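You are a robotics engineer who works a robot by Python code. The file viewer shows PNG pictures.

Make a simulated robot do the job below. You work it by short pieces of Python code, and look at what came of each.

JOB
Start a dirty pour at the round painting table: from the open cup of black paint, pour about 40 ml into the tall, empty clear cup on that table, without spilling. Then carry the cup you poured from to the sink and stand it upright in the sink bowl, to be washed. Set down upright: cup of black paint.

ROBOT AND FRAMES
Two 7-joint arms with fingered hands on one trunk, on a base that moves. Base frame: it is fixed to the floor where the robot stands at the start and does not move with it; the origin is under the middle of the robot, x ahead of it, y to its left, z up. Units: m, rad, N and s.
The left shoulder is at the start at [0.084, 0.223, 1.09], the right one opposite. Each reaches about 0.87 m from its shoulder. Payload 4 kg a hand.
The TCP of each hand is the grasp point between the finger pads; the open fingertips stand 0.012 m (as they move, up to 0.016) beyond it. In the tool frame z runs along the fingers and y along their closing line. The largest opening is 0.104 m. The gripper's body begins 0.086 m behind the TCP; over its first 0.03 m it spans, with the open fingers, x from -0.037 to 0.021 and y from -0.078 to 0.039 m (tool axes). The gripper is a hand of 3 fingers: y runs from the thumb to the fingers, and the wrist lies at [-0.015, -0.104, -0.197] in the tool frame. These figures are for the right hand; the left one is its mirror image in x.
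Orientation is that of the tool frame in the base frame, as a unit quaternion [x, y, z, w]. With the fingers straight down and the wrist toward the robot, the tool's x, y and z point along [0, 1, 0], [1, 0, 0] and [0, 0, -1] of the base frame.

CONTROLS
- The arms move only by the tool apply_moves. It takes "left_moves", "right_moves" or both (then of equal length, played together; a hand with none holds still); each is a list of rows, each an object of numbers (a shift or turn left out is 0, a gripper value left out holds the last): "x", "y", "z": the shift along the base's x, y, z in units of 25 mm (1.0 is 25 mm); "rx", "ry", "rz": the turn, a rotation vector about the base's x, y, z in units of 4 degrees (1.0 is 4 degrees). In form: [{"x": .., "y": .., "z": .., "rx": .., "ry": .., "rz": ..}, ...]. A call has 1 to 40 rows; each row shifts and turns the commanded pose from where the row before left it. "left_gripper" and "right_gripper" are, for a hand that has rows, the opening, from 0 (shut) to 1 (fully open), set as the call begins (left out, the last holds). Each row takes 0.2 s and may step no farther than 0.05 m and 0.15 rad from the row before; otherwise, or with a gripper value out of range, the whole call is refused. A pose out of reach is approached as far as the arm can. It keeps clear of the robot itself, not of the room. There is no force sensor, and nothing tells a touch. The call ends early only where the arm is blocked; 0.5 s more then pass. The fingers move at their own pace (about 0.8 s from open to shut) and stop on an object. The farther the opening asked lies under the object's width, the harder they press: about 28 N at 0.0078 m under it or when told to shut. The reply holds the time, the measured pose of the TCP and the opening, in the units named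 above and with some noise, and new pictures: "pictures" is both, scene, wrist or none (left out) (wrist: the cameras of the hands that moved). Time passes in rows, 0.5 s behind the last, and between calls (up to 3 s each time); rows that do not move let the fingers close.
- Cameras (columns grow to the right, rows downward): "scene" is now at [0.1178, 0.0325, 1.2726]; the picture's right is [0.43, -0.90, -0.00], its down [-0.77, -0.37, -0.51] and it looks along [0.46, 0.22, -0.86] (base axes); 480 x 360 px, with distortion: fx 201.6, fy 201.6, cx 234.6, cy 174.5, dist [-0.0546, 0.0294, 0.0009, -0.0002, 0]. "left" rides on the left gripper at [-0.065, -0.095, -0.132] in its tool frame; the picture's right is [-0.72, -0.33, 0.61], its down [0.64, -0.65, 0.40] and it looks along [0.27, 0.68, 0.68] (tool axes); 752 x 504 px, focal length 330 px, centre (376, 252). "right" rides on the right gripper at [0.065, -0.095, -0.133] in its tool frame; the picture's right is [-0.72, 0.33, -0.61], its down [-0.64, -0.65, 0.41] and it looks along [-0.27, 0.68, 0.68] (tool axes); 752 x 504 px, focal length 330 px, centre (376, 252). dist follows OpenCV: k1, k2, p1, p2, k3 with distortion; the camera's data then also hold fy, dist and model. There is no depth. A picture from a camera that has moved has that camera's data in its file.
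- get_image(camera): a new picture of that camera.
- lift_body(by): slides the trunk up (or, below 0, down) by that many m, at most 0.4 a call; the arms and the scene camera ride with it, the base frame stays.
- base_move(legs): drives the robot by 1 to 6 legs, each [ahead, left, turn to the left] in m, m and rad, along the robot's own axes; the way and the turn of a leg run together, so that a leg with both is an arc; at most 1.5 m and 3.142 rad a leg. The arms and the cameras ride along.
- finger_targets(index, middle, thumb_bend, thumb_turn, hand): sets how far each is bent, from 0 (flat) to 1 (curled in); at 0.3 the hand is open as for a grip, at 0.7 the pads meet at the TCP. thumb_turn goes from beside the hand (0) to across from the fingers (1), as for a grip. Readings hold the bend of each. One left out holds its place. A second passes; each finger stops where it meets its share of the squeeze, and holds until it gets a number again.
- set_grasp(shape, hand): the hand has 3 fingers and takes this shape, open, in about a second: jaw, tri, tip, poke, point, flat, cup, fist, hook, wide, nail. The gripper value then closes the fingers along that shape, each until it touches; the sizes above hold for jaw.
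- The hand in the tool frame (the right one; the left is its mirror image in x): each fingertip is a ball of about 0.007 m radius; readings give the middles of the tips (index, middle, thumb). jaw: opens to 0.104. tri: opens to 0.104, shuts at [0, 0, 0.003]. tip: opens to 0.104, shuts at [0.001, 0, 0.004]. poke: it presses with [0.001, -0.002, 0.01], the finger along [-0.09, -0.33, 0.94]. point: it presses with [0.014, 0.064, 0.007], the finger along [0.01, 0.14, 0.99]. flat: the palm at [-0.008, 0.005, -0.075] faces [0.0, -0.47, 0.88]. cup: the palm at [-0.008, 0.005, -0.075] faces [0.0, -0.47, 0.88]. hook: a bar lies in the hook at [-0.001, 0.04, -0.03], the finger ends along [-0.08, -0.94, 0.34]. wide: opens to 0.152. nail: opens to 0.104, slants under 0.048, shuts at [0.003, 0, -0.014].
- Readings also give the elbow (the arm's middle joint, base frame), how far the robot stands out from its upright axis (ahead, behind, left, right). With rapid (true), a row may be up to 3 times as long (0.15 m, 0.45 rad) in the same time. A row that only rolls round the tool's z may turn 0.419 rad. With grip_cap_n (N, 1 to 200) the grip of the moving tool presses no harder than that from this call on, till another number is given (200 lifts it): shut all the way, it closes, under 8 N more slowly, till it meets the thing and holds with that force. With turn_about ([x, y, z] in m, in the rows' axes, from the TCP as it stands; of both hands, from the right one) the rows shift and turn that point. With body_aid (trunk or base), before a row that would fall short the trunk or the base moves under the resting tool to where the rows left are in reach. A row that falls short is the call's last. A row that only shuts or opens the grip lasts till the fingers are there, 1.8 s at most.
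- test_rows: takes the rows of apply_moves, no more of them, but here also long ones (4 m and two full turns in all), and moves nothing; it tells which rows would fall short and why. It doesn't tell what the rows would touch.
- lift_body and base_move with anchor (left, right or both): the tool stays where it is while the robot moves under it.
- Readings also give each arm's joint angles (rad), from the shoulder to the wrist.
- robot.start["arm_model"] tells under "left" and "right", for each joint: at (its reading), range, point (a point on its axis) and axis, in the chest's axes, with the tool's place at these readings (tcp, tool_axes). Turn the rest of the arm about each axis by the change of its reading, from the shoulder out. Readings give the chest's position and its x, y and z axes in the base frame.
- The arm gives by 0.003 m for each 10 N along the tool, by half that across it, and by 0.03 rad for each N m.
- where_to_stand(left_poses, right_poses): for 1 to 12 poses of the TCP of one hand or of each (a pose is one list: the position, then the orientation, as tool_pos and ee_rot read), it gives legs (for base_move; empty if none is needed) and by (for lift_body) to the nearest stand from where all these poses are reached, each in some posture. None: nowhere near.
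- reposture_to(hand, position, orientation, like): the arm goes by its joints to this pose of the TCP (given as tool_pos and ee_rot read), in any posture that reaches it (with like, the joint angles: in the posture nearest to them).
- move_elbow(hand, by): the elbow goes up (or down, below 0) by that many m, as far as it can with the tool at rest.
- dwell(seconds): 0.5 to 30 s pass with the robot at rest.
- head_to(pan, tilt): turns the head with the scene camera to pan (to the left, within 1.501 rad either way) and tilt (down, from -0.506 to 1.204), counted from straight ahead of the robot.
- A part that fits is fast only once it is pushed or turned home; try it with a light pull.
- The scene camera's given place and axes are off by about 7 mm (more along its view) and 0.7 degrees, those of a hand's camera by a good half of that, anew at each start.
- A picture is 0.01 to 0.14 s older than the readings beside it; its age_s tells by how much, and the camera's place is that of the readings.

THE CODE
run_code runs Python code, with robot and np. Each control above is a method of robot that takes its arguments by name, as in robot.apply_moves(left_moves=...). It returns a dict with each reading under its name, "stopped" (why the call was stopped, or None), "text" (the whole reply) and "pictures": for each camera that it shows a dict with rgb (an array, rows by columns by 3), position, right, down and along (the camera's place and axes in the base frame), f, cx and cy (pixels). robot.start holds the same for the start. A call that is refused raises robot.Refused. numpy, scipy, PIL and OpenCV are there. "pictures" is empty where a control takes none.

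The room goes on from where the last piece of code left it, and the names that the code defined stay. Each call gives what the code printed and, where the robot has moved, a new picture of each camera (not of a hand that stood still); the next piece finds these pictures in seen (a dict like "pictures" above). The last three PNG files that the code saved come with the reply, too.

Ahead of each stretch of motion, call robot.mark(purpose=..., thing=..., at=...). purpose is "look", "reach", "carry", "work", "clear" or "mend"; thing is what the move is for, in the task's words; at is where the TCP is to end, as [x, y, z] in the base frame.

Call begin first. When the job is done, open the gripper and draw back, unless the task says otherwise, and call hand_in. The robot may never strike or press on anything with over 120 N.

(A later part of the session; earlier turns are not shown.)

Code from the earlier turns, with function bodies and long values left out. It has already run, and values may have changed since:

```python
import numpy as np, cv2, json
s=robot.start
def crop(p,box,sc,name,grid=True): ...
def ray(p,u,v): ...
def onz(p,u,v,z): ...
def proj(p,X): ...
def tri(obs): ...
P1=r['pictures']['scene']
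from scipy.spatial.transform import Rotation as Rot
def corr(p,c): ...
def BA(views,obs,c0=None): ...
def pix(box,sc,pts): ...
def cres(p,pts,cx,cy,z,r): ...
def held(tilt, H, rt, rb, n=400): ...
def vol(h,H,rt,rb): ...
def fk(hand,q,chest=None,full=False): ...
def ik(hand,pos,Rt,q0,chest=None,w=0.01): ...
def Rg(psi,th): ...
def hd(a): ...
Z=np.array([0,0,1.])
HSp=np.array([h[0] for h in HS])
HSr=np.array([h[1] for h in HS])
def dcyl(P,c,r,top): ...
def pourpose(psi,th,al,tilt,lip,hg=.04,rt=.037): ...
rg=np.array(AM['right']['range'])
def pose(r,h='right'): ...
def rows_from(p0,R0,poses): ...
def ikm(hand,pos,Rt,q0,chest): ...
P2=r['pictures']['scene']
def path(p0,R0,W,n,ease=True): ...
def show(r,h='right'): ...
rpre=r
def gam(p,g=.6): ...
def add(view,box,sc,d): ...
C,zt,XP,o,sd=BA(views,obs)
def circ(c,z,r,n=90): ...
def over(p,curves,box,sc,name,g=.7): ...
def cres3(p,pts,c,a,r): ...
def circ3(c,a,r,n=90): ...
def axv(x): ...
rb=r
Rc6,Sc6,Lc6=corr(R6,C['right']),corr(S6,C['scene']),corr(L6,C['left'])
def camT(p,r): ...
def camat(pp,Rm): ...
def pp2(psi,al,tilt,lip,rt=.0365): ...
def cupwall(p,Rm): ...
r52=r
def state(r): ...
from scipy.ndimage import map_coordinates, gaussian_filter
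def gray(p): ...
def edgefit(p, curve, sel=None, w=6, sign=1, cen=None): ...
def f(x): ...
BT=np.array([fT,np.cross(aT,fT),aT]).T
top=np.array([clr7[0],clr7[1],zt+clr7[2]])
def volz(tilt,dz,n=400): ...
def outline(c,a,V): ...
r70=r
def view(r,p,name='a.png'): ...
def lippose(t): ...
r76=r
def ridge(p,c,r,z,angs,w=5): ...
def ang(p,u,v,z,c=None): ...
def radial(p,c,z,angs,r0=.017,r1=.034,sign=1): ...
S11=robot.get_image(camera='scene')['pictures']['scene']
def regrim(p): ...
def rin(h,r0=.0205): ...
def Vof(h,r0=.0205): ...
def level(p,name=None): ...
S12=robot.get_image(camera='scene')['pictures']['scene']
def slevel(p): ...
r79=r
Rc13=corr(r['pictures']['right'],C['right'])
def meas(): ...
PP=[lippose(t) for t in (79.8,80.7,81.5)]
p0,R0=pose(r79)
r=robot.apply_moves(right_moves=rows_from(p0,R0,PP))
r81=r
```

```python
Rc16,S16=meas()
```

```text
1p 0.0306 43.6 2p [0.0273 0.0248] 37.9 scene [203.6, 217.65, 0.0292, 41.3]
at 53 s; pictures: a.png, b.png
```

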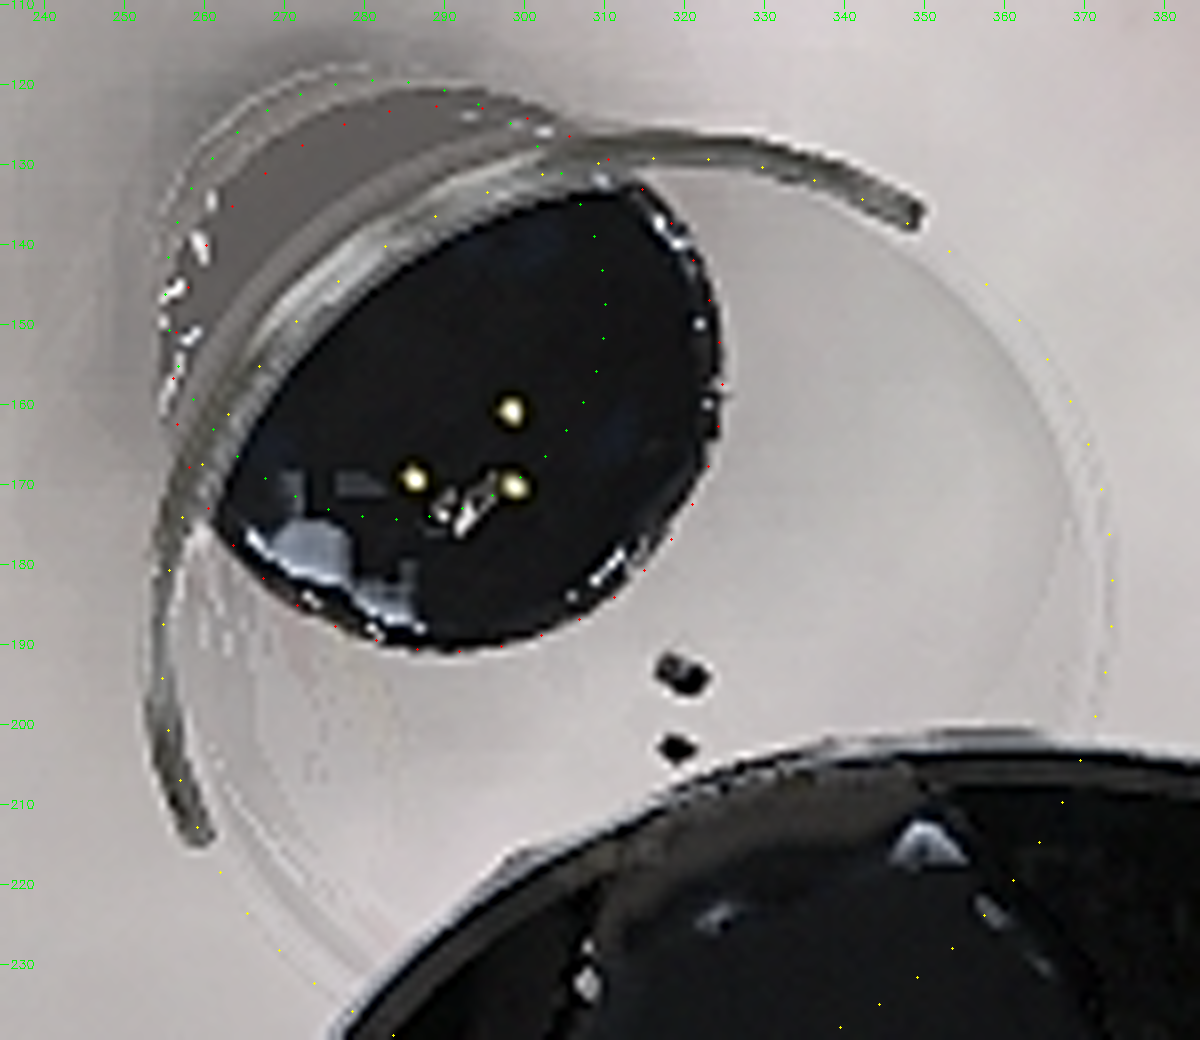

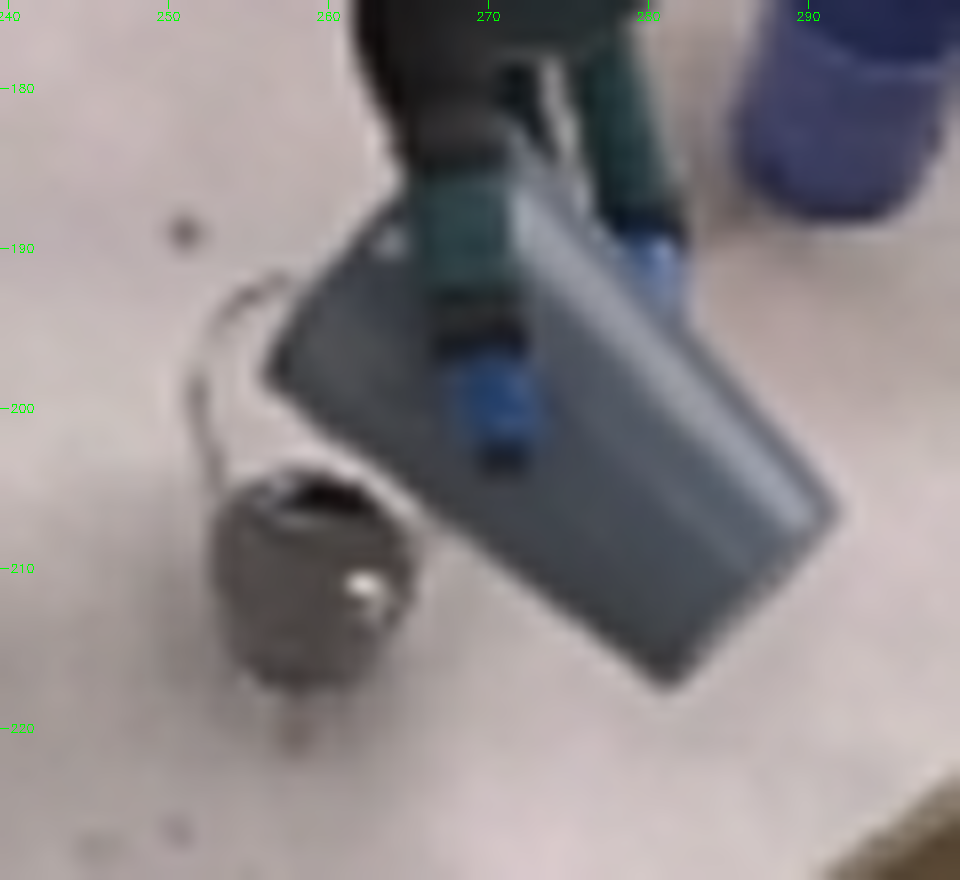

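```python
PP=[lippose(t) for t in (79.5,75,69.5,64,58.5,53,48,44,41,40)]
print([round(float(dcyl(cupwall(p,Rm),top,.034,top[2]).min()),3) for p,Rm in PP])
print([round(float((dcyl(p+HSp@Rm.T,top,.034,top[2])-HSr).min()),3) for p,Rm in PP])
p0,R0=pose(r81)
robot.mark(purpose="work",thing="end the pour of black paint",at=list(map(float,PP[-1][0])))
r=robot.apply_moves(right_moves=rows_from(p0,R0,PP),pictures='both');show(r);r40=r
Rc17=view(r,r['pictures']['right']);S17=r['pictures']['scene'];crop(S17,(240,175,300,230),16,'b.png');print(slevel(S17))
```

```text
[0.022, 0.02, 0.018, 0.019, 0.021, 0.023, 0.027, 0.03, 0.032, 0.032]
[0.01, 0.009, 0.007, 0.008, 0.009, 0.012, 0.018, 0.024, 0.028, 0.03]
stopped None t 55.5 pos [0.2643, 0.2003, 0.9066] rot [0.733, 0.63, -0.077, -0.243] gap 0.055 q [1.007, 0.995, -1.166, 1.866, -1.929, 1.213, -1.848] elbow [0.0665, -0.117, 1.1708] base [-0.2465, 0.3177, -0.004] chest [-0.2458, 0.3195, 1.2322]
tilt 39.67 lip-top [-0.0032 -0.0041  0.0725]
(np.float64(203.75), np.float64(217.65), np.float64(0.0283), np.float64(39.8))
at 56 s; pictures: scene, right, a.png, b.png
```

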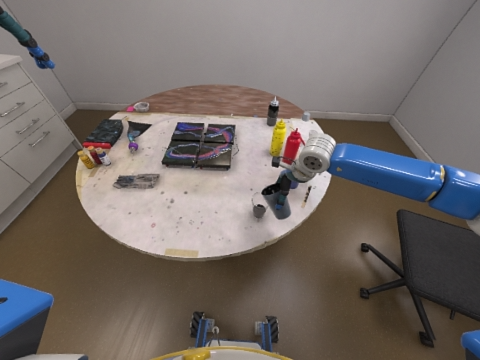

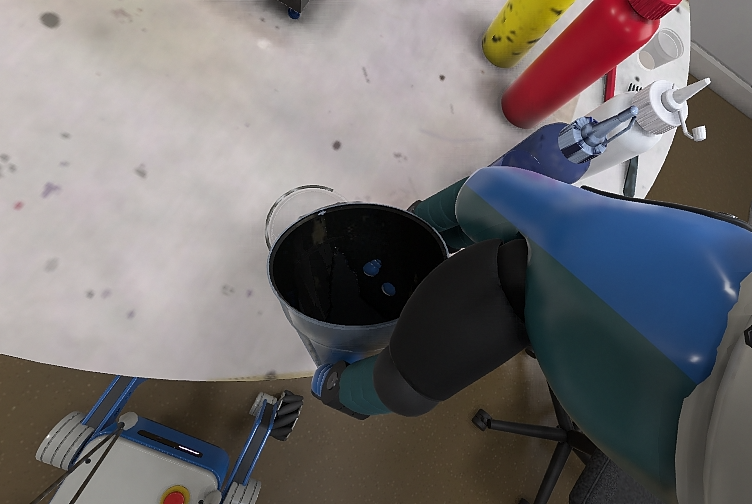

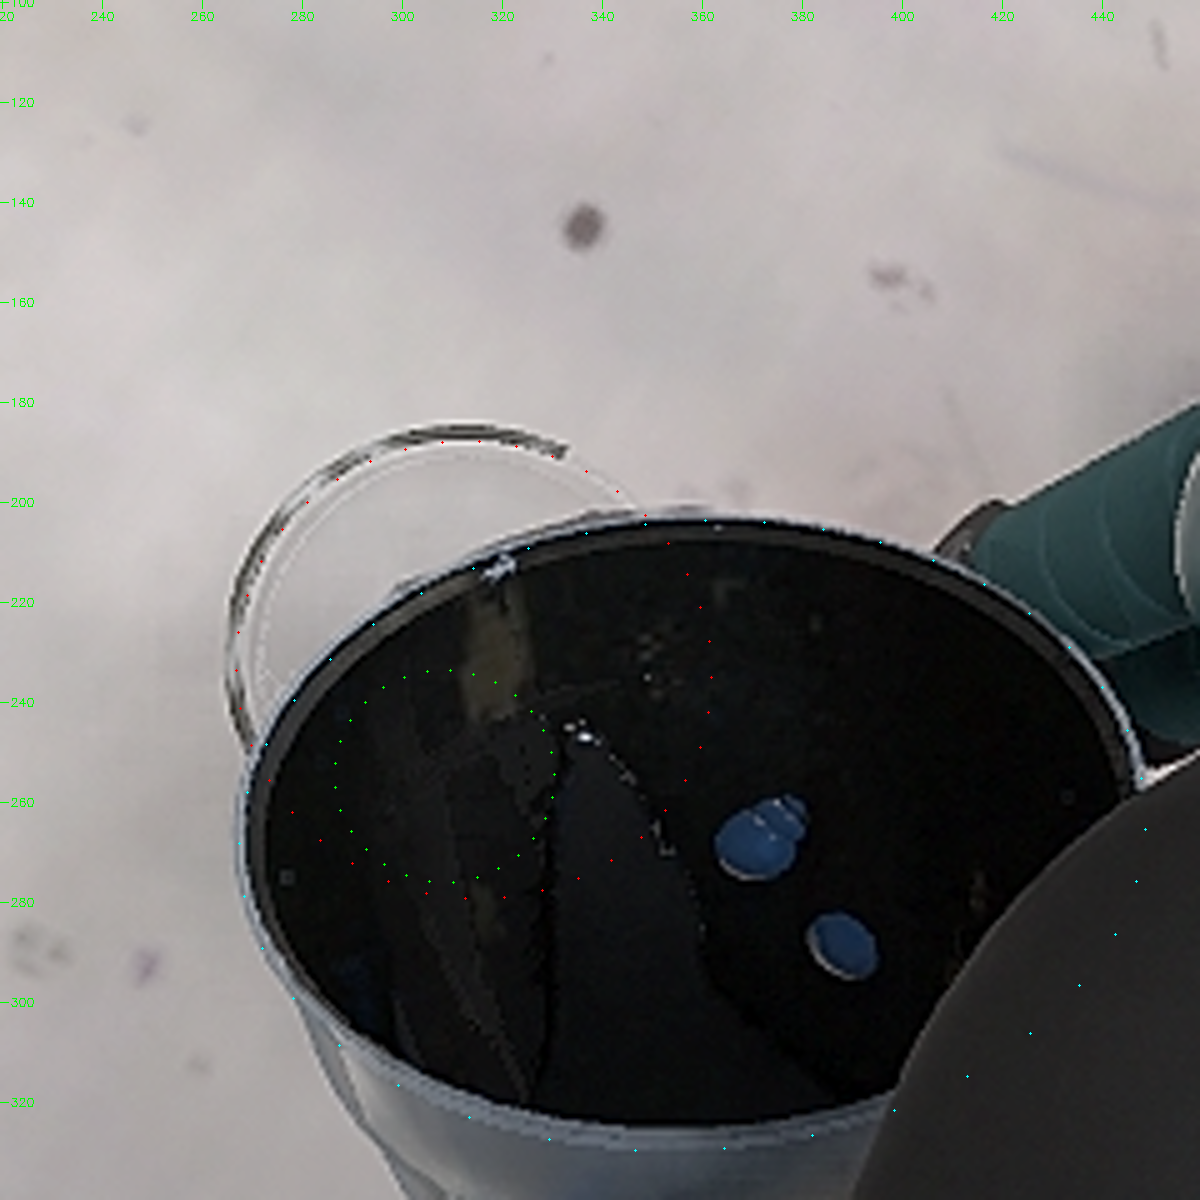

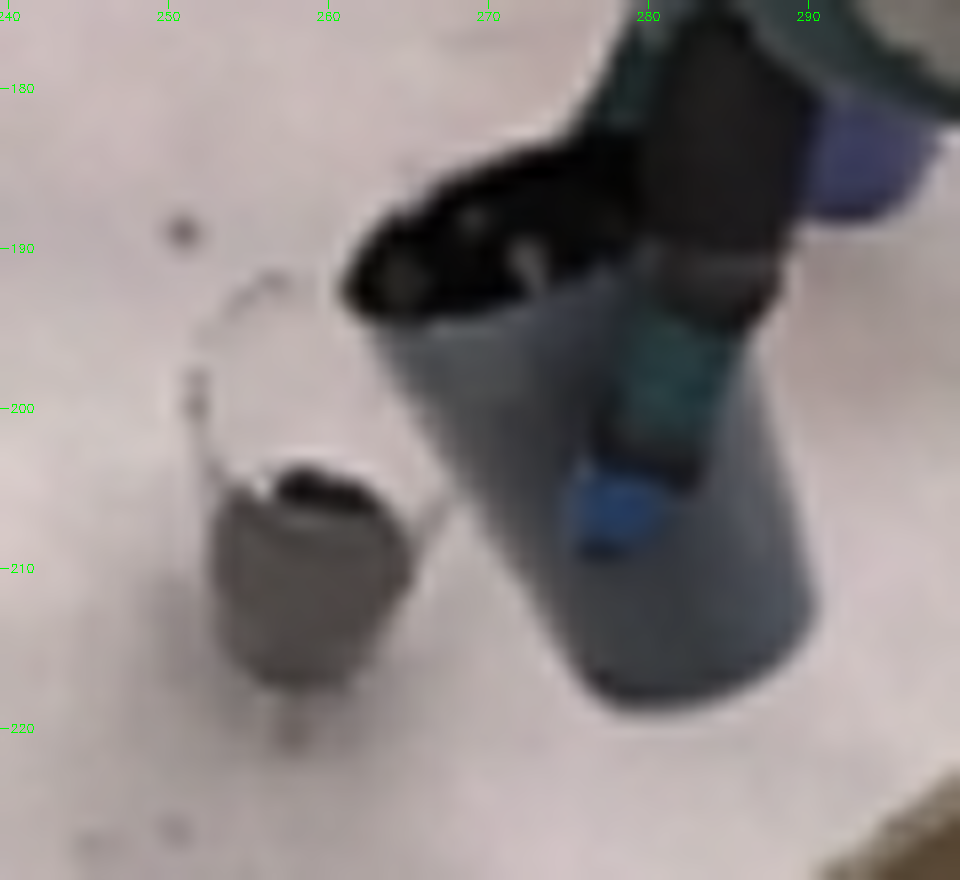

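```python
R18=robot.get_image(camera='right')['pictures']['right'];Rc18=corr(R18,C['right']);c,a=state(r40)
over(Rc18,[(outline(c,a,V),col) for V,col in ((15,(255,0,0)),(22,(0,255,0)),(30,(255,255,0)))],(290,230,420,340),8,'a.png',.5)
S18=robot.get_image(camera='scene')['pictures']['scene'];print(slevel(S18))
Pc1,Pc2=corr(P1,C['scene']),corr(P2,C['scene'])
crop(P2,(120,0,390,140),5,'b.png')
for n,uv in dict(foot=(104,244),kick1=(106,240),kick2=(183,229),wall1=(17,230),wall2=(62,224),corner=(311,190)).items(): print(n,onz(Pc1,*uv,0).round(3))
for n,uv in dict(foot=(158.7,133.5),kick1=(160,132),kick2=(215,130),wall1=(92,113),wall2=(128,112),corner=(377,106)).items(): print(n,onz(Pc2,*uv,0).round(3))
for z in (0.88,0.9,.92):
  print(z,[ (n,onz(Pc1,*uv,z)[:2].round(2).tolist()) for n,uv in dict(cfl=(79,158.5),cfr=(240,149),cbl=(94,144),sfl=(173,148.5),sfr=(226,145.5),sbl=(174,140.5),sbr=(215,138.5)).items()])
  print(z,[ (n,onz(Pc2,*uv,z)[:2].round(2).tolist()) for n,uv in dict(cfl=(128.7,42.3),cfr=(376,41),cbl=(145,29),sfl=(223,38.5),sfr=(286,38),sbl=(224,27.5),sbr=(274,27.5)).items()])
```

```text
tilt 39.67 lip-top [-0.0032 -0.0041  0.0725]
(np.float64(203.75), np.float64(217.65), np.float64(0.0283), np.float64(39.8))
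foot [-0.63   2.075  0.   ]
kick1 [-0.627  2.14   0.   ]
kick2 [0.156 2.093 0.   ]
wall1 [-1.617  2.656 -0.   ]
wall2 [-1.199  2.634  0.   ]
corner [2.228 2.525 0.   ]
foot [-0.627  2.078  0.   ]
kick1 [-0.618  2.107  0.   ]
kick2 [0.011 2.092 0.   ]
wall1 [-1.607  2.649  0.   ]
wall2 [-1.131  2.627  0.   ]
corner [2.288 2.545 0.   ]
0.88 [('cfl', [-0.67, 2.13]), ('cfr', [0.8, 2.03]), ('cbl', [-0.75, 2.86]), ('sfl', [0.14, 2.27]), ('sfr', [0.71, 2.24]), ('sbl', [0.18, 2.76]), ('sbr', [0.71, 2.74])]
0.88 [('cfl', [-0.68, 2.17]), ('cfr', [1.51, 2.07]), ('cbl', [-0.68, 2.77]), ('sfl', [0.14, 2.23]), ('sfr', [0.72, 2.22]), ('sbl', [0.18, 2.77]), ('sbr', [0.73, 2.74])]
0.9 [('cfl', [-0.64, 2.04]), ('cfr', [0.77, 1.94]), ('cbl', [-0.71, 2.74]), ('sfl', [0.14, 2.18]), ('sfr', [0.69, 2.15]), ('sbl', [0.17, 2.64]), ('sbr', [0.68, 2.62])]
0.9 [('cfl', [-0.64, 2.07]), ('cfr', [1.44, 1.98]), ('cbl', [-0.64, 2.64]), ('sfl', [0.14, 2.12]), ('sfr', [0.69, 2.12]), ('sbl', [0.17, 2.64]), ('sbr', [0.7, 2.61])]
0.92 [('cfl', [-0.6, 1.95]), ('cfr', [0.74, 1.86]), ('cbl', [-0.67, 2.61]), ('sfl', [0.14, 2.08]), ('sfr', [0.66, 2.05]), ('sbl', [0.17, 2.53]), ('sbr', [0.65, 2.5])]
0.92 [('cfl', [-0.6, 1.96]), ('cfr', [1.37, 1.88]), ('cbl', [-0.6, 2.51]), ('sfl', [0.13, 2.02]), ('sfr', [0.66, 2.01]), ('sbl', [0.16, 2.51]), ('sbr', [0.66, 2.48])]
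at 56 s; pictures: a.png, b.png
```

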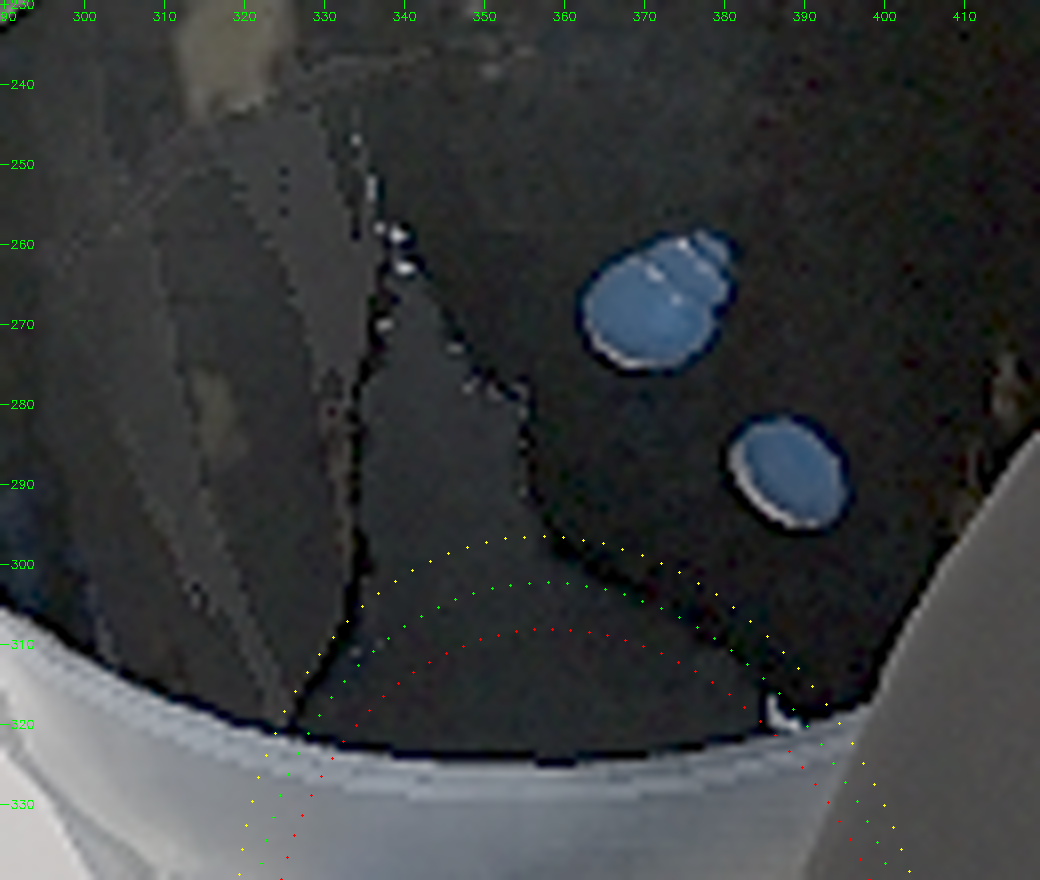

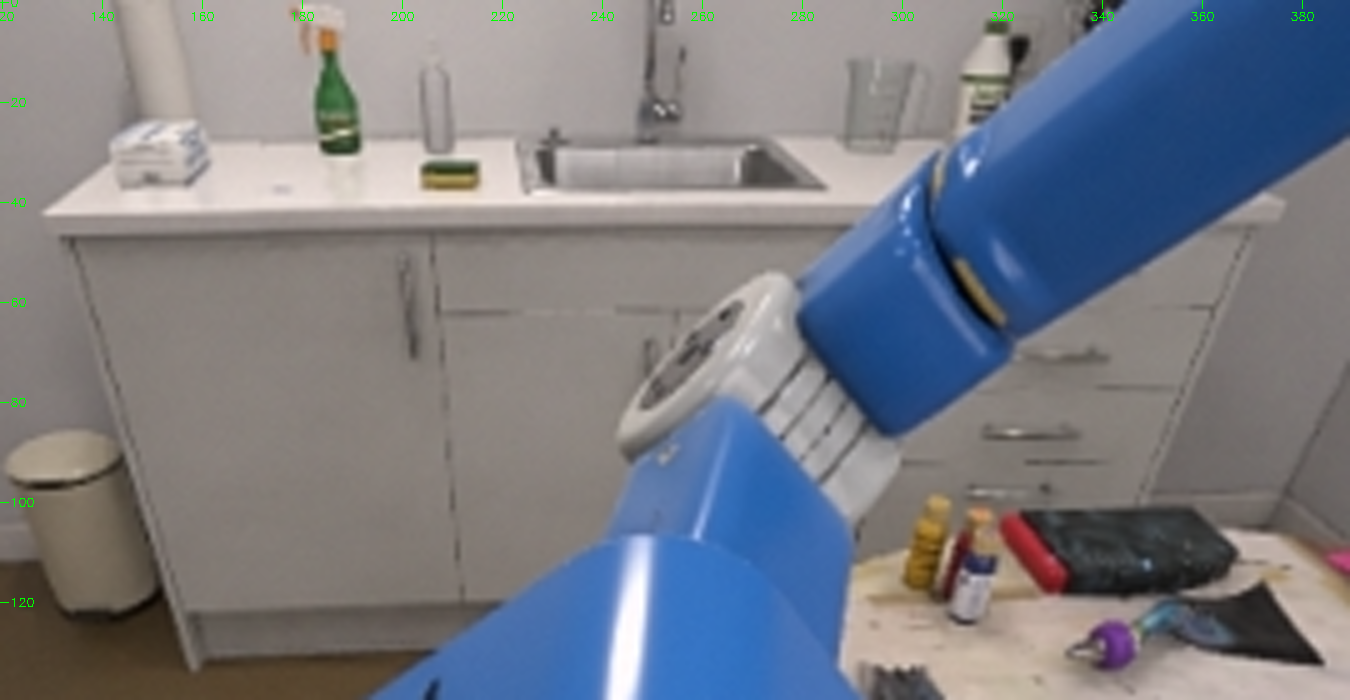

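```python
Rup=lambda psi: np.array([hd(psi),hd(psi+90),Z]).T@BT.T
CAR=np.array([.245,.15,1.04])
p0,R0=pose(r40)
W=[lippose(22),(CAR,Rup(90))]
PP=path(p0,R0,W,11)
print([round(float(dcyl(cupwall(p,Rm),top,.034,top[2]).min()),3) for p,Rm in PP])
rows=rows_from(p0,R0,PP);t=robot.test_rows(right_moves=rows);print(t['text'])
assert 'every row' in t['text']
robot.mark(purpose="carry",thing="cup of black paint",at=list(map(float,CAR)))
r=robot.apply_moves(right_moves=rows,pictures='both');show(r);rc=r;state(r)
R19=robot.get_image(camera='right')['pictures']['right'];Rc19=corr(R19,C['right']);u,v=proj(Rc19,top-Z*.05)[0];print(u,v)
bx=(int(u)-55,int(v)-55,int(u)+55,int(v)+55)
over(Rc19,[(circ(top,top[2],.033,40),(255,0,0)),(circ(top,zt+.002,.0212,30),(0,255,0)),(circ(top,zt+.028,.0243,40),(255,255,0))],bx,9,'a.png',.8)
print(onz(Sc6,199,312,.08),onz(Sc6,270,316,.08))
```

```text
[0.031, 0.029, 0.028, 0.029, 0.032, 0.044, 0.065, 0.089, 0.113, 0.133, 0.147]
every row is in reach
right fingertips at the last pose, as now bent (base frame): [[0.279, 0.158, 1.041], [0.279, 0.145, 1.03], [0.209, 0.152, 1.036]]
stopped None t 59.1 pos [0.2445, 0.1488, 1.04] rot [0.656, 0.666, 0.254, -0.246] gap 0.0549 q [0.654, 1.588, -0.866, 2.281, -1.995, 0.421, -1.794] elbow [-0.0832, -0.2152, 1.2523] base [-0.2466, 0.3177, -0.004] chest [-0.2464, 0.3189, 1.2314]
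tilt 0.36 lip-top [-0.0541 -0.0591  0.2364]
316.2290695301009 375.67880286978163
[0.0457 0.5206 0.08  ] [0.0465 0.1202 0.08  ]
at 59 s; pictures: scene, right, a.png
```

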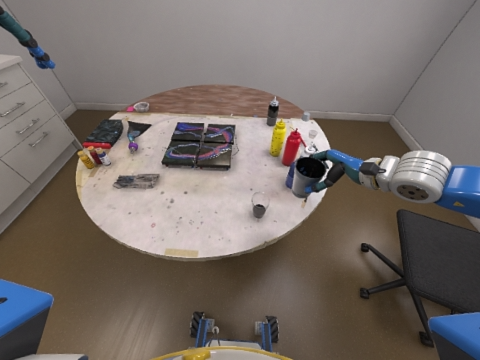

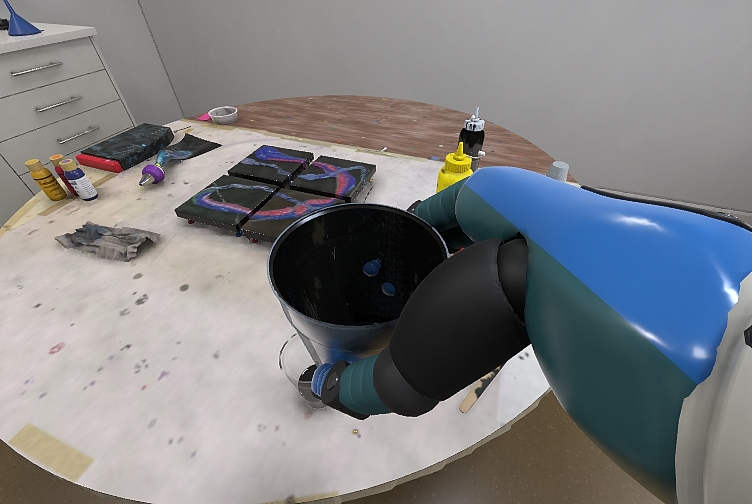

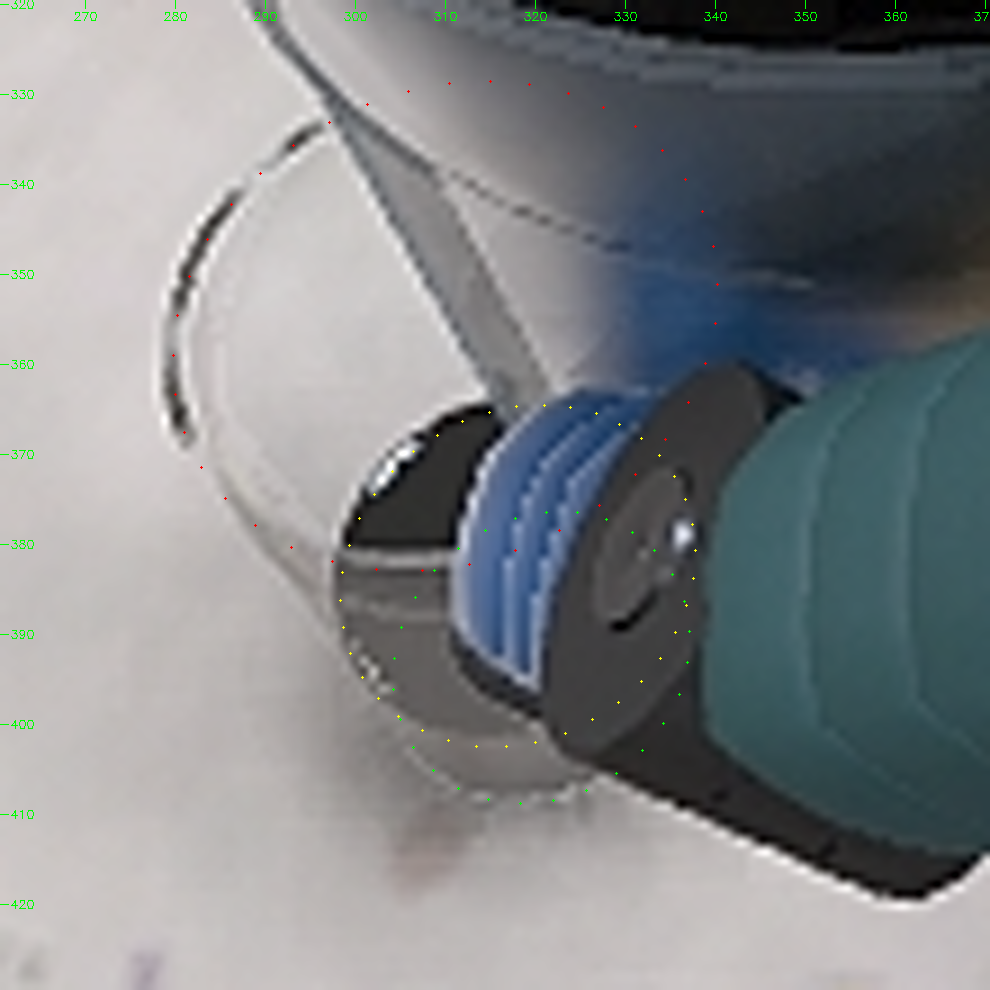

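```python
def leg(a,b):
    th=b[2]-a[2];c,s_=np.cos(a[2]),np.sin(a[2]);d=np.array([[c,s_],[-s_,c]])@(np.array(b[:2])-a[:2])
    V=np.eye(2) if abs(th)<1e-6 else np.array([[np.sin(th),-(1-np.cos(th))],[1-np.cos(th),np.sin(th)]])/th
    return [float(x) for x in (*np.linalg.solve(V,d),th)]
b0=np.array(rc['robot x, y, heading']);b1=np.array([-.25,1.08,b0[2]]);b2=np.array([.15,1.5,np.radians(88.3)])
legs=[leg(b0,b1),leg(b1,b2)];print(legs)
robot.mark(purpose="carry",thing="cup of black paint",at=[0.335,1.985,1.04])
r=robot.base_move(legs=legs);show(r);rs=r
S20=r['pictures']['scene'];crop(S20,(130,20,400,200),5,'a.png')
```

```text
[[-0.006449164668842758, 0.7622803016443979, 0.0], [0.6414373105853954, 0.026455485576137826, 1.545125729510993]]
stopped None t 67.5 pos [0.3473, 1.9751, 1.0393] rot [0.011, 0.935, 0.014, -0.355] gap 0.0548 q [0.656, 1.588, -0.866, 2.281, -1.997, 0.422, -1.792] elbow [0.7005, 1.6349, 1.2534] base [0.1603, 1.4924, 1.525] chest [0.1589, 1.4925, 1.2323]
at 68 s; pictures: scene, right, left, a.png
```

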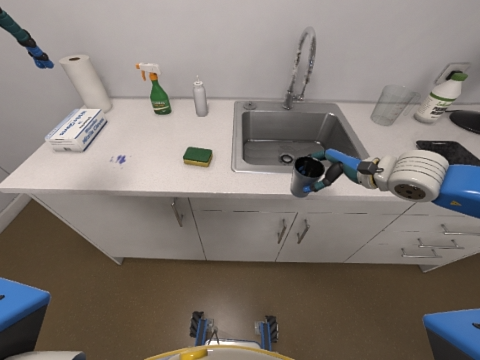

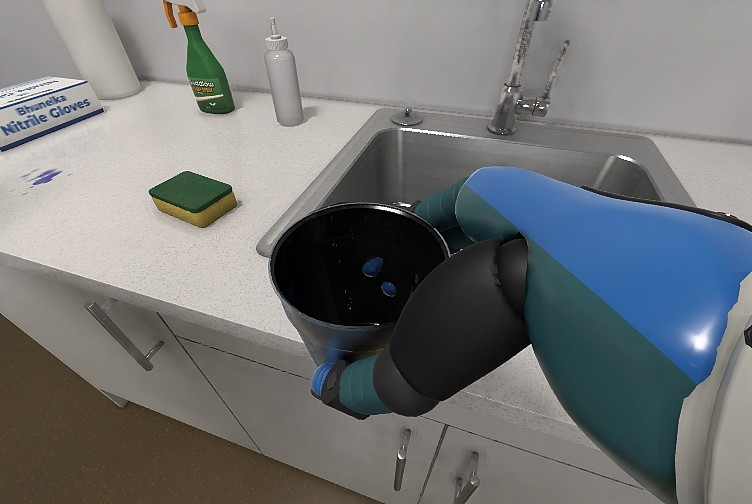

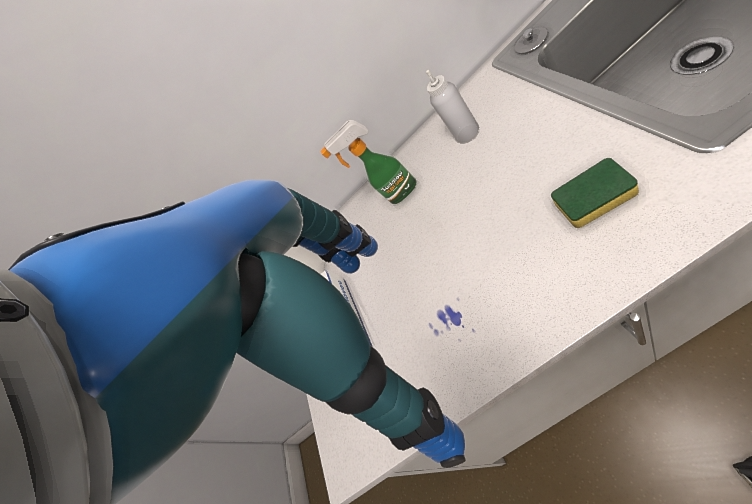

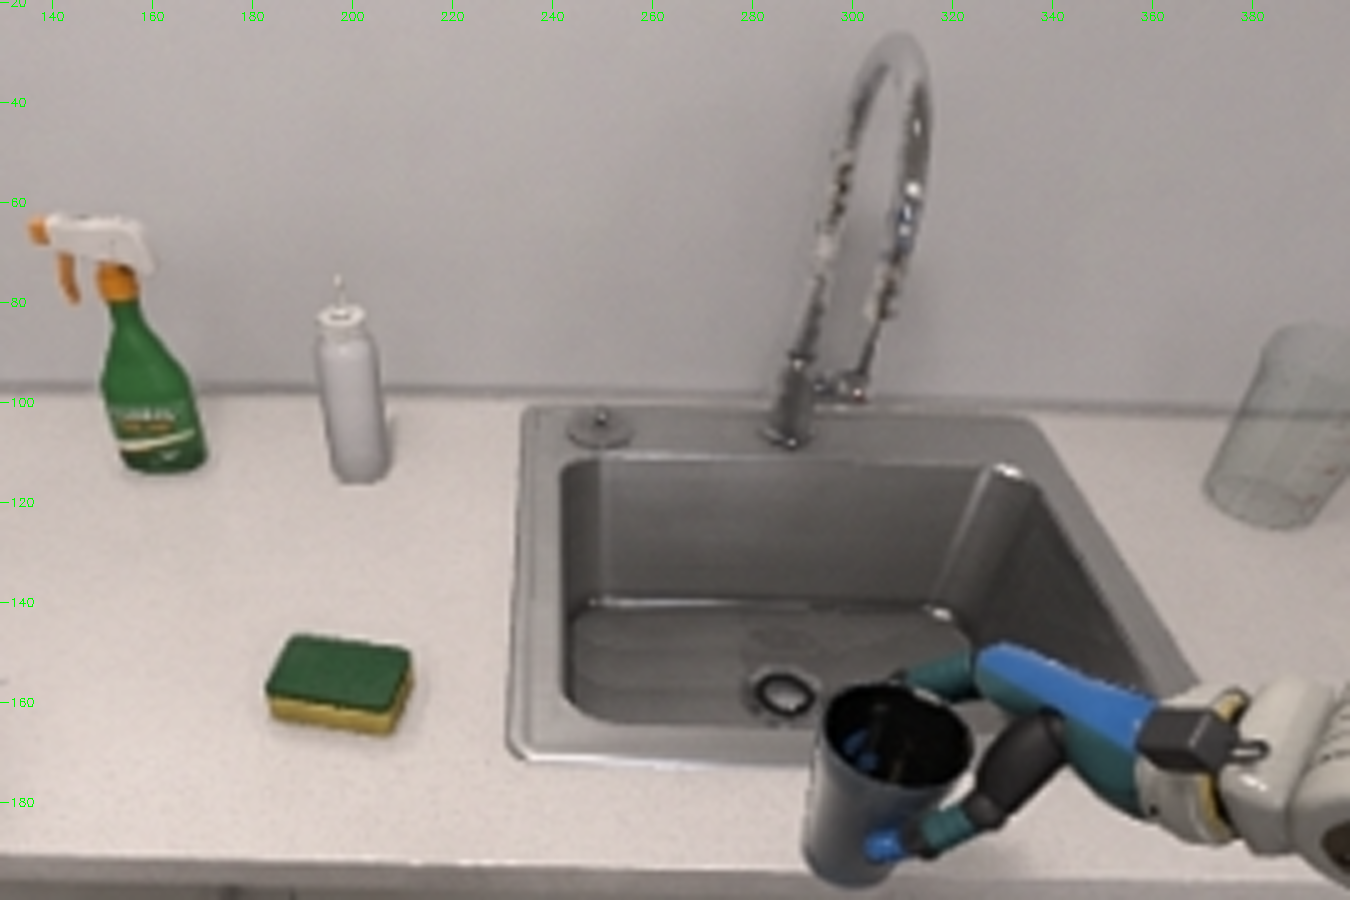

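```python
S20=robot.get_image(camera='scene')['pictures']['scene'];R20=robot.get_image(camera='right')['pictures']['right'];L20=robot.get_image(camera='left')['pictures']['left']
Sc20,Rc20,Lc20=corr(S20,C['scene']),corr(R20,C['right']),corr(L20,C['left'])
crop(L20,(410,0,752,240),4,'a.png');crop(R20,(240,0,720,280),3,'b.png');crop(S20,(225,70,375,200),9,'c.png')
```

```text
at 69 s; pictures: a.png, b.png, c.png
```

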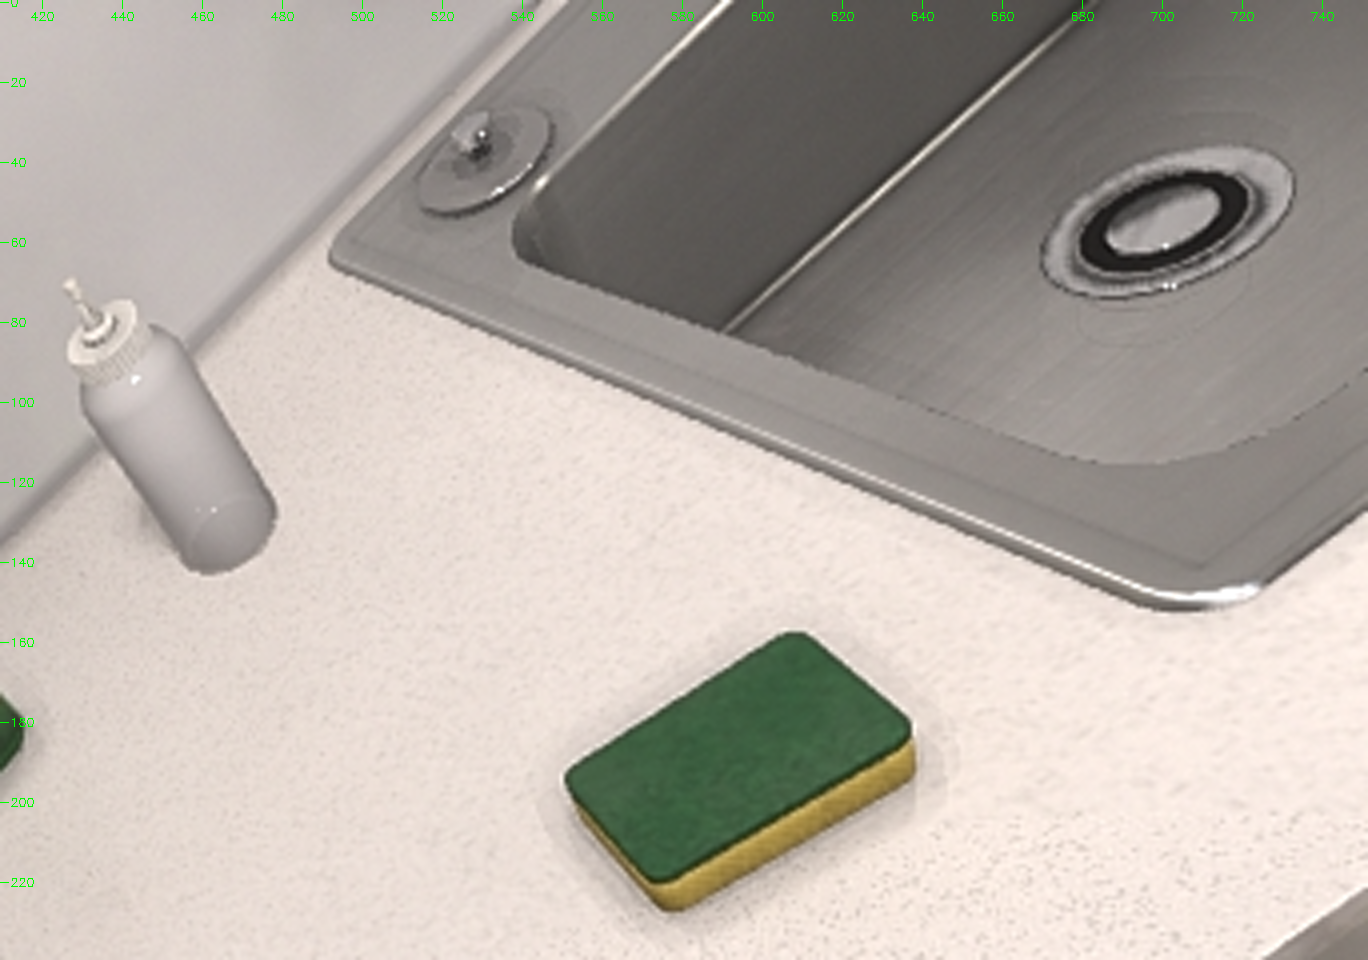

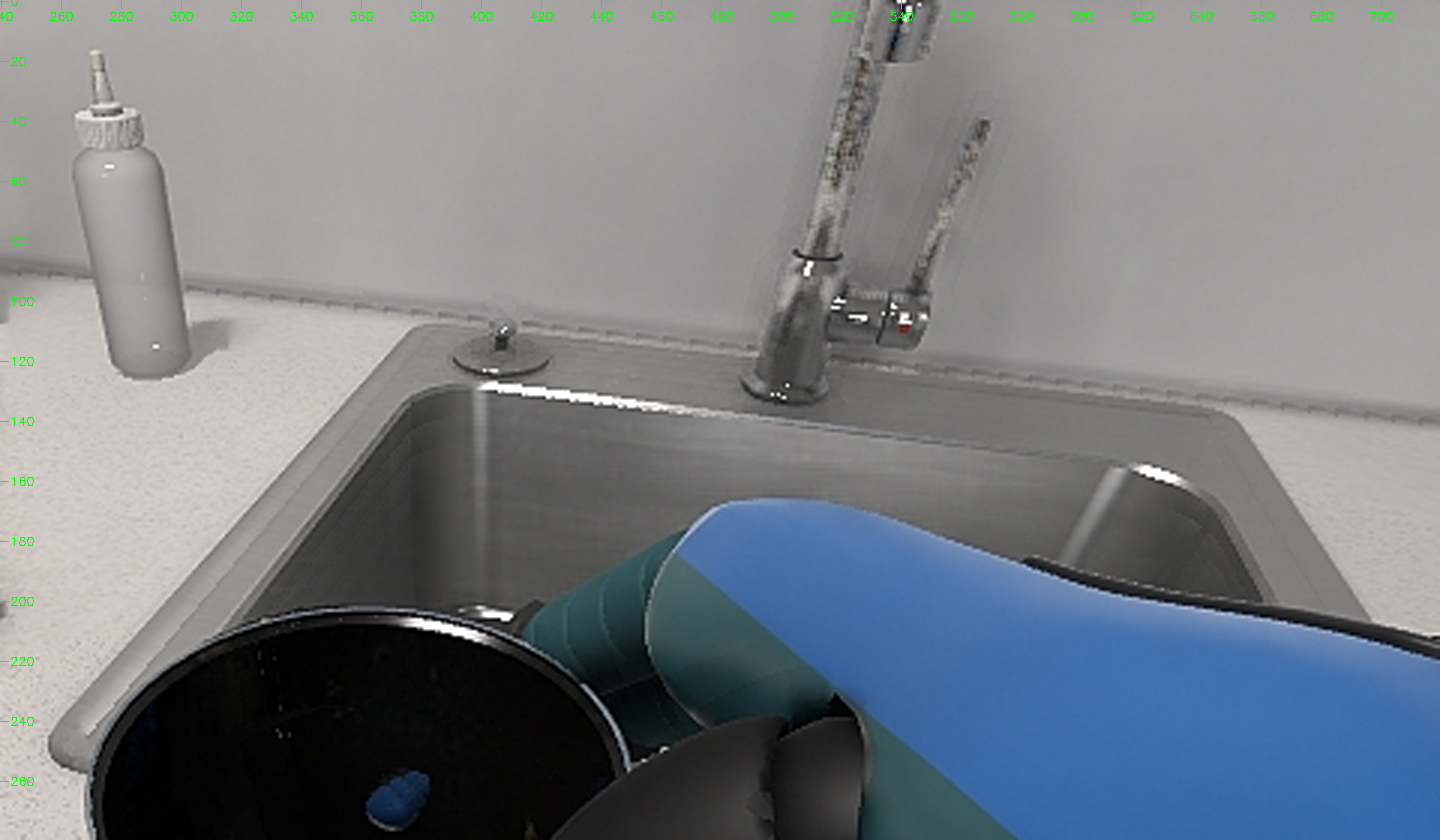

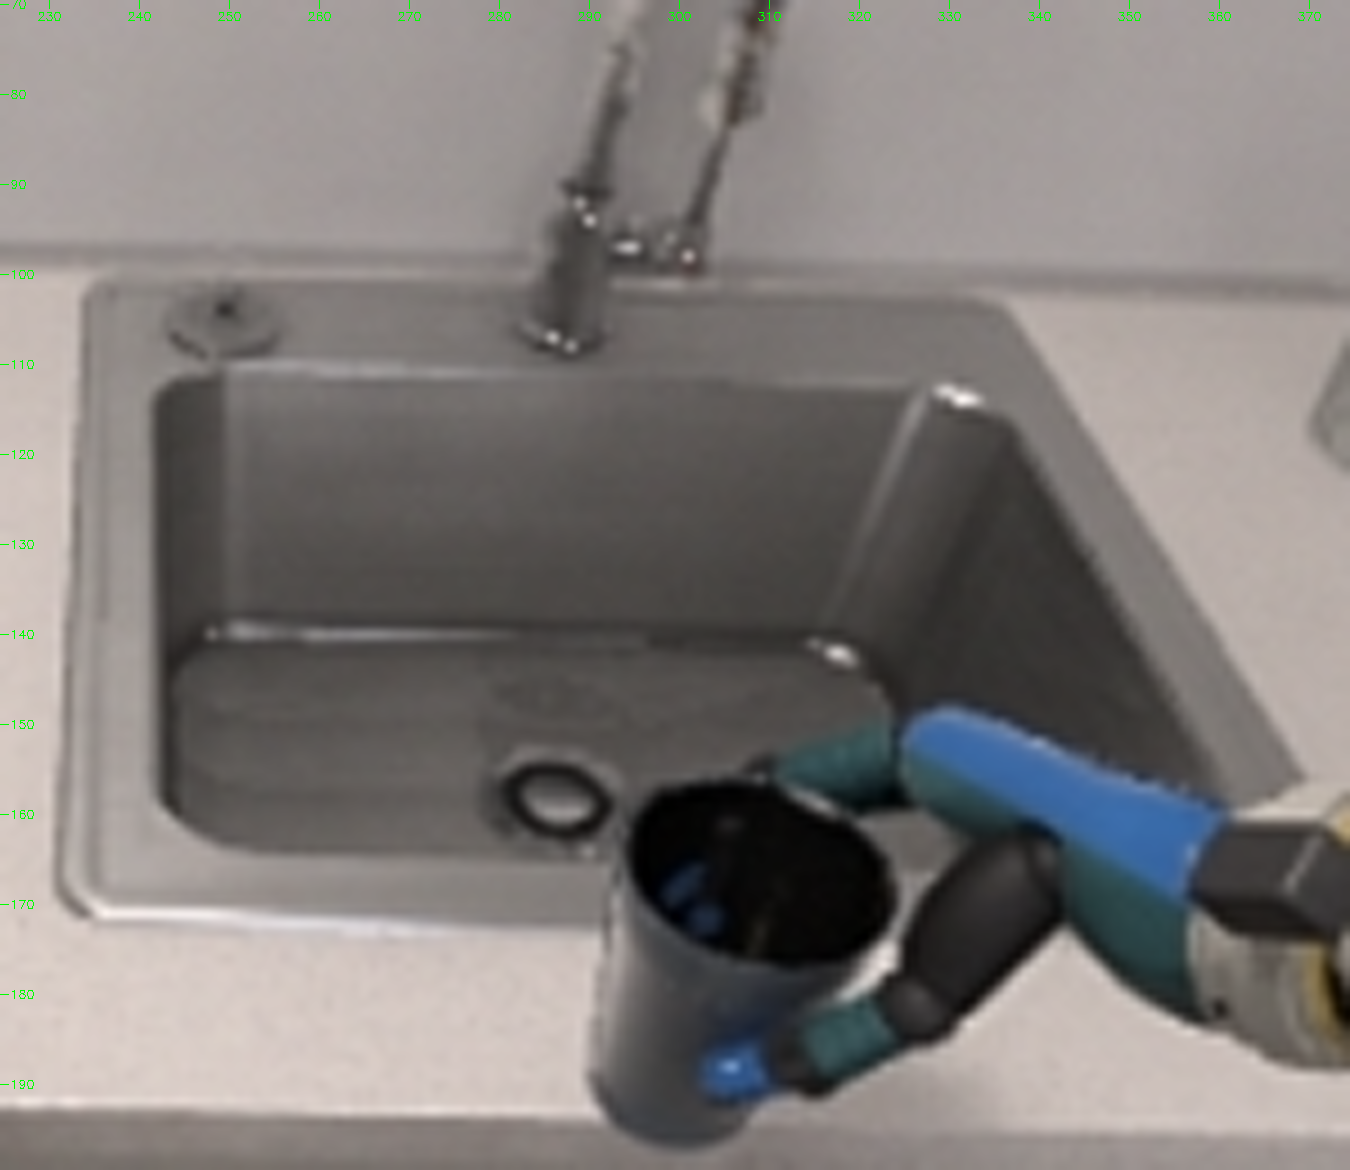

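```python
pl=lambda *xy:pix((410,0),4,[xy])[0];pr_=lambda *xy:pix((240,0),3,[xy])[0];ps=lambda *xy:pix((225,70),9,[xy])[0]
T={'drain':[(Lc20,*pl(1164,221)),(Sc20,*ps(556,800))],
'plug':[(Lc20,*pl(486,161)),(Rc20,*pr_(503,359)),(Sc20,*ps(225,328))],
'btip':[(Lc20,*pl(71,283)),(Rc20,*pr_(96,52)),(Sc20,197.2,75)],
'FL':[(Lc20,*pl(1198,568)),(Rc20,*pr_(88,730)),(Sc20,*ps(103,890))],
'spout':[(Rc20,*pr_(900,58)),(Sc20,*ps(730,115))],
'tapbase':[(Rc20,*pr_(785,386)),(Sc20,*ps(560,336))],
'lever':[(Rc20,*pr_(983,122)),(Sc20,*ps(742,60))],
'stain':[(Lc20,455,318),(Rc20,47,178),(Sc20,122,159)]}
for k,v in T.items(): print(k,*[np.round(x,4) for x in tri(v)])
zc=.903
for n,xy in dict(bl=(230,372),bm=(560,378),br=(900,388),l1=(154,420),l2=(160,790),f1=(260,852),f2=(560,858),r1=(1020,435),r2=(1220,780),e1=(0,1105),e2=(1340,1132)).items(): print(n,onz(Sc20,*ps(*xy),zc))
for n,xy in dict(b1=(560,165),b2=(725,5),l1=(560,277),l2=(1000,440),f1=(1300,415),f2=(1365,368),e=(1300,932)).items(): print('L',n,onz(Lc20,*pl(*xy),zc))
for n,xy in dict(b1=(500,388),b2=(1100,462),l1=(380,430),l2=(245,615),r1=(1230,530),r2=(1270,605)).items(): print('R',n,onz(Rc20,*pr_(*xy),zc))
for z in (.71,.73,.75): print(z,onz(Sc20,*ps(400,640),z),onz(Lc20,*pl(900,178),z),onz(Sc20,*ps(172,700),z),onz(Sc20,*ps(890,700),z))
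```

```text
drain [0.4178 2.351  0.7488] [0.0002 0.0002]
plug [0.2376 2.557  0.913 ] [0.0022 0.0014 0.0024]
btip [0.0054 2.4863 1.0899] [0.0008 0.0014 0.0019]
FL [0.1686 2.1253 0.913 ] [0.0006 0.0012 0.0007]
spout [0.4266 2.3835 1.1117] [0.0009 0.0009]
tapbase [0.4247 2.5581 0.9119] [0.0023 0.0023]
lever [0.4919 2.5712 1.06  ] [0.0023 0.0023]
stain [-0.2566  2.1642  0.9118] [0.0039 0.0023 0.0041]
bl [0.2372 2.5268 0.903 ]
bm [0.4192 2.5254 0.903 ]
br [0.6079 2.5217 0.903 ]
l1 [0.1946 2.4778 0.903 ]
l2 [0.1925 2.1925 0.903 ]
f1 [0.2329 2.1561 0.903 ]
f2 [0.3566 2.1544 0.903 ]
r1 [0.66   2.4769 0.903 ]
r2 [0.6566 2.207  0.903 ]
e1 [0.1314 2.026  0.903 ]
e2 [0.6236 2.0181 0.903 ]
L b1 [0.2556 2.5241 0.903 ]
L b2 [0.3568 2.5224 0.903 ]
L l1 [0.1998 2.4601 0.903 ]
L l2 [0.1936 2.2185 0.903 ]
L f1 [0.2339 2.1493 0.903 ]
L f2 [0.255  2.1478 0.903 ]
L e [0.0848 2.0204 0.903 ]
R b1 [0.2434 2.5294 0.903 ]
R b2 [0.6091 2.523  0.903 ]
R l1 [0.186  2.4446 0.903 ]
R l2 [0.1886 2.2327 0.903 ]
R r1 [0.6601 2.456  0.903 ]
R r2 [0.6587 2.382  0.903 ]
0.71 [0.3569 2.5359 0.71  ] [0.4437 2.5247 0.71  ] [0.2115 2.4757 0.71  ] [0.6552 2.4842 0.71  ]
0.73 [0.3516 2.5109 0.73  ] [0.4274 2.5069 0.73  ] [0.2102 2.4524 0.73  ] [0.6416 2.4607 0.73  ]
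0.75 [0.3463 2.4859 0.75  ] [0.4111 2.4891 0.75  ] [0.2089 2.4291 0.75  ] [0.6281 2.4372 0.75  ]
at 69 s; pictures: none, as the robot has not moved
```

```python
def chestT(r): return np.array(r['chest position']),np.array(r['chest axes']).T
def jac(q):
    p,Rm=fk('right',q,np.zeros(3));J=np.zeros((6,7))
    for i in range(7):
        d=q.copy();d[i]+=1e-5;p2,R2_=fk('right',d,np.zeros(3));J[:,i]=np.r_[p2-p,Rot.from_matrix(R2_@Rm.T).as_rotvec()]/1e-5
    return p,Rm,J
def follow(q,PP,cpos,cR):
    q=np.array(q,float);out=[]
    for p,Rm in PP:
        pt,Rt=cR.T@(p-cpos),cR.T@Rm
        for it in range(4):
            pc,Rc_,J=jac(q);e=np.r_[pt-pc,Rot.from_matrix(Rt@Rc_.T).as_rotvec()]
            q=np.clip(q+J.T@np.linalg.solve(J@J.T+1e-5*np.eye(6),e),rg[:,0],rg[:,1])
        pc,Rc_,Jp=fk('right',q,np.zeros(3),full=True);out.append((q.copy(),np.linalg.norm(pt-pc)+Rot.from_matrix(Rt@Rc_.T).magnitude()/5,Jp@cR.T+cpos))
    return out
for ra,rb_ in ((s,rpre),(rpre,rin),(rb,r52),(r52,r70),(r81,r40),(r40,rc)):
    o_=follow(ra['right_joint angles'],path(*pose(ra),[pose(rb_)],14),*chestT(rb_));print(o_[-1][0].round(2),rb_['right_joint angles'],o_[-1][2][3].round(3),rb_['right_elbow'])
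print(rs['chest axes'])
```

```text
[ 0.63  1.14 -0.71  2.1  -2.29  0.75 -1.6 ] [0.658, 1.173, -0.75, 2.115, -2.295, 0.728, -1.566] [ 0.234 -0.49   0.992] [0.2346, -0.4932, 1.0028]
Traceback (most recent call last):
  File "code42", line 18, in <module>
    o_=follow(ra['right_joint angles'],path(*pose(ra),[pose(rb_)],14),*chestT(rb_));print(o_[-1][0].round(2),rb_['right_joint angles'],o_[-1][2][3].round(3),rb_['right_elbow'])
                                                       ~~~~^^^^^
  File "code11", line 2, in pose
    def pose(r,h='right'): return np.array(r[h+'_tool_pos']),Rot.from_quat(r[h+'_ee_rot']).as_matrix()
                                           ~^^^^^^^^^^^^^^^
TypeError: 'function' object is not subscriptable
at 69 s; pictures: none, as the robot has not moved
```

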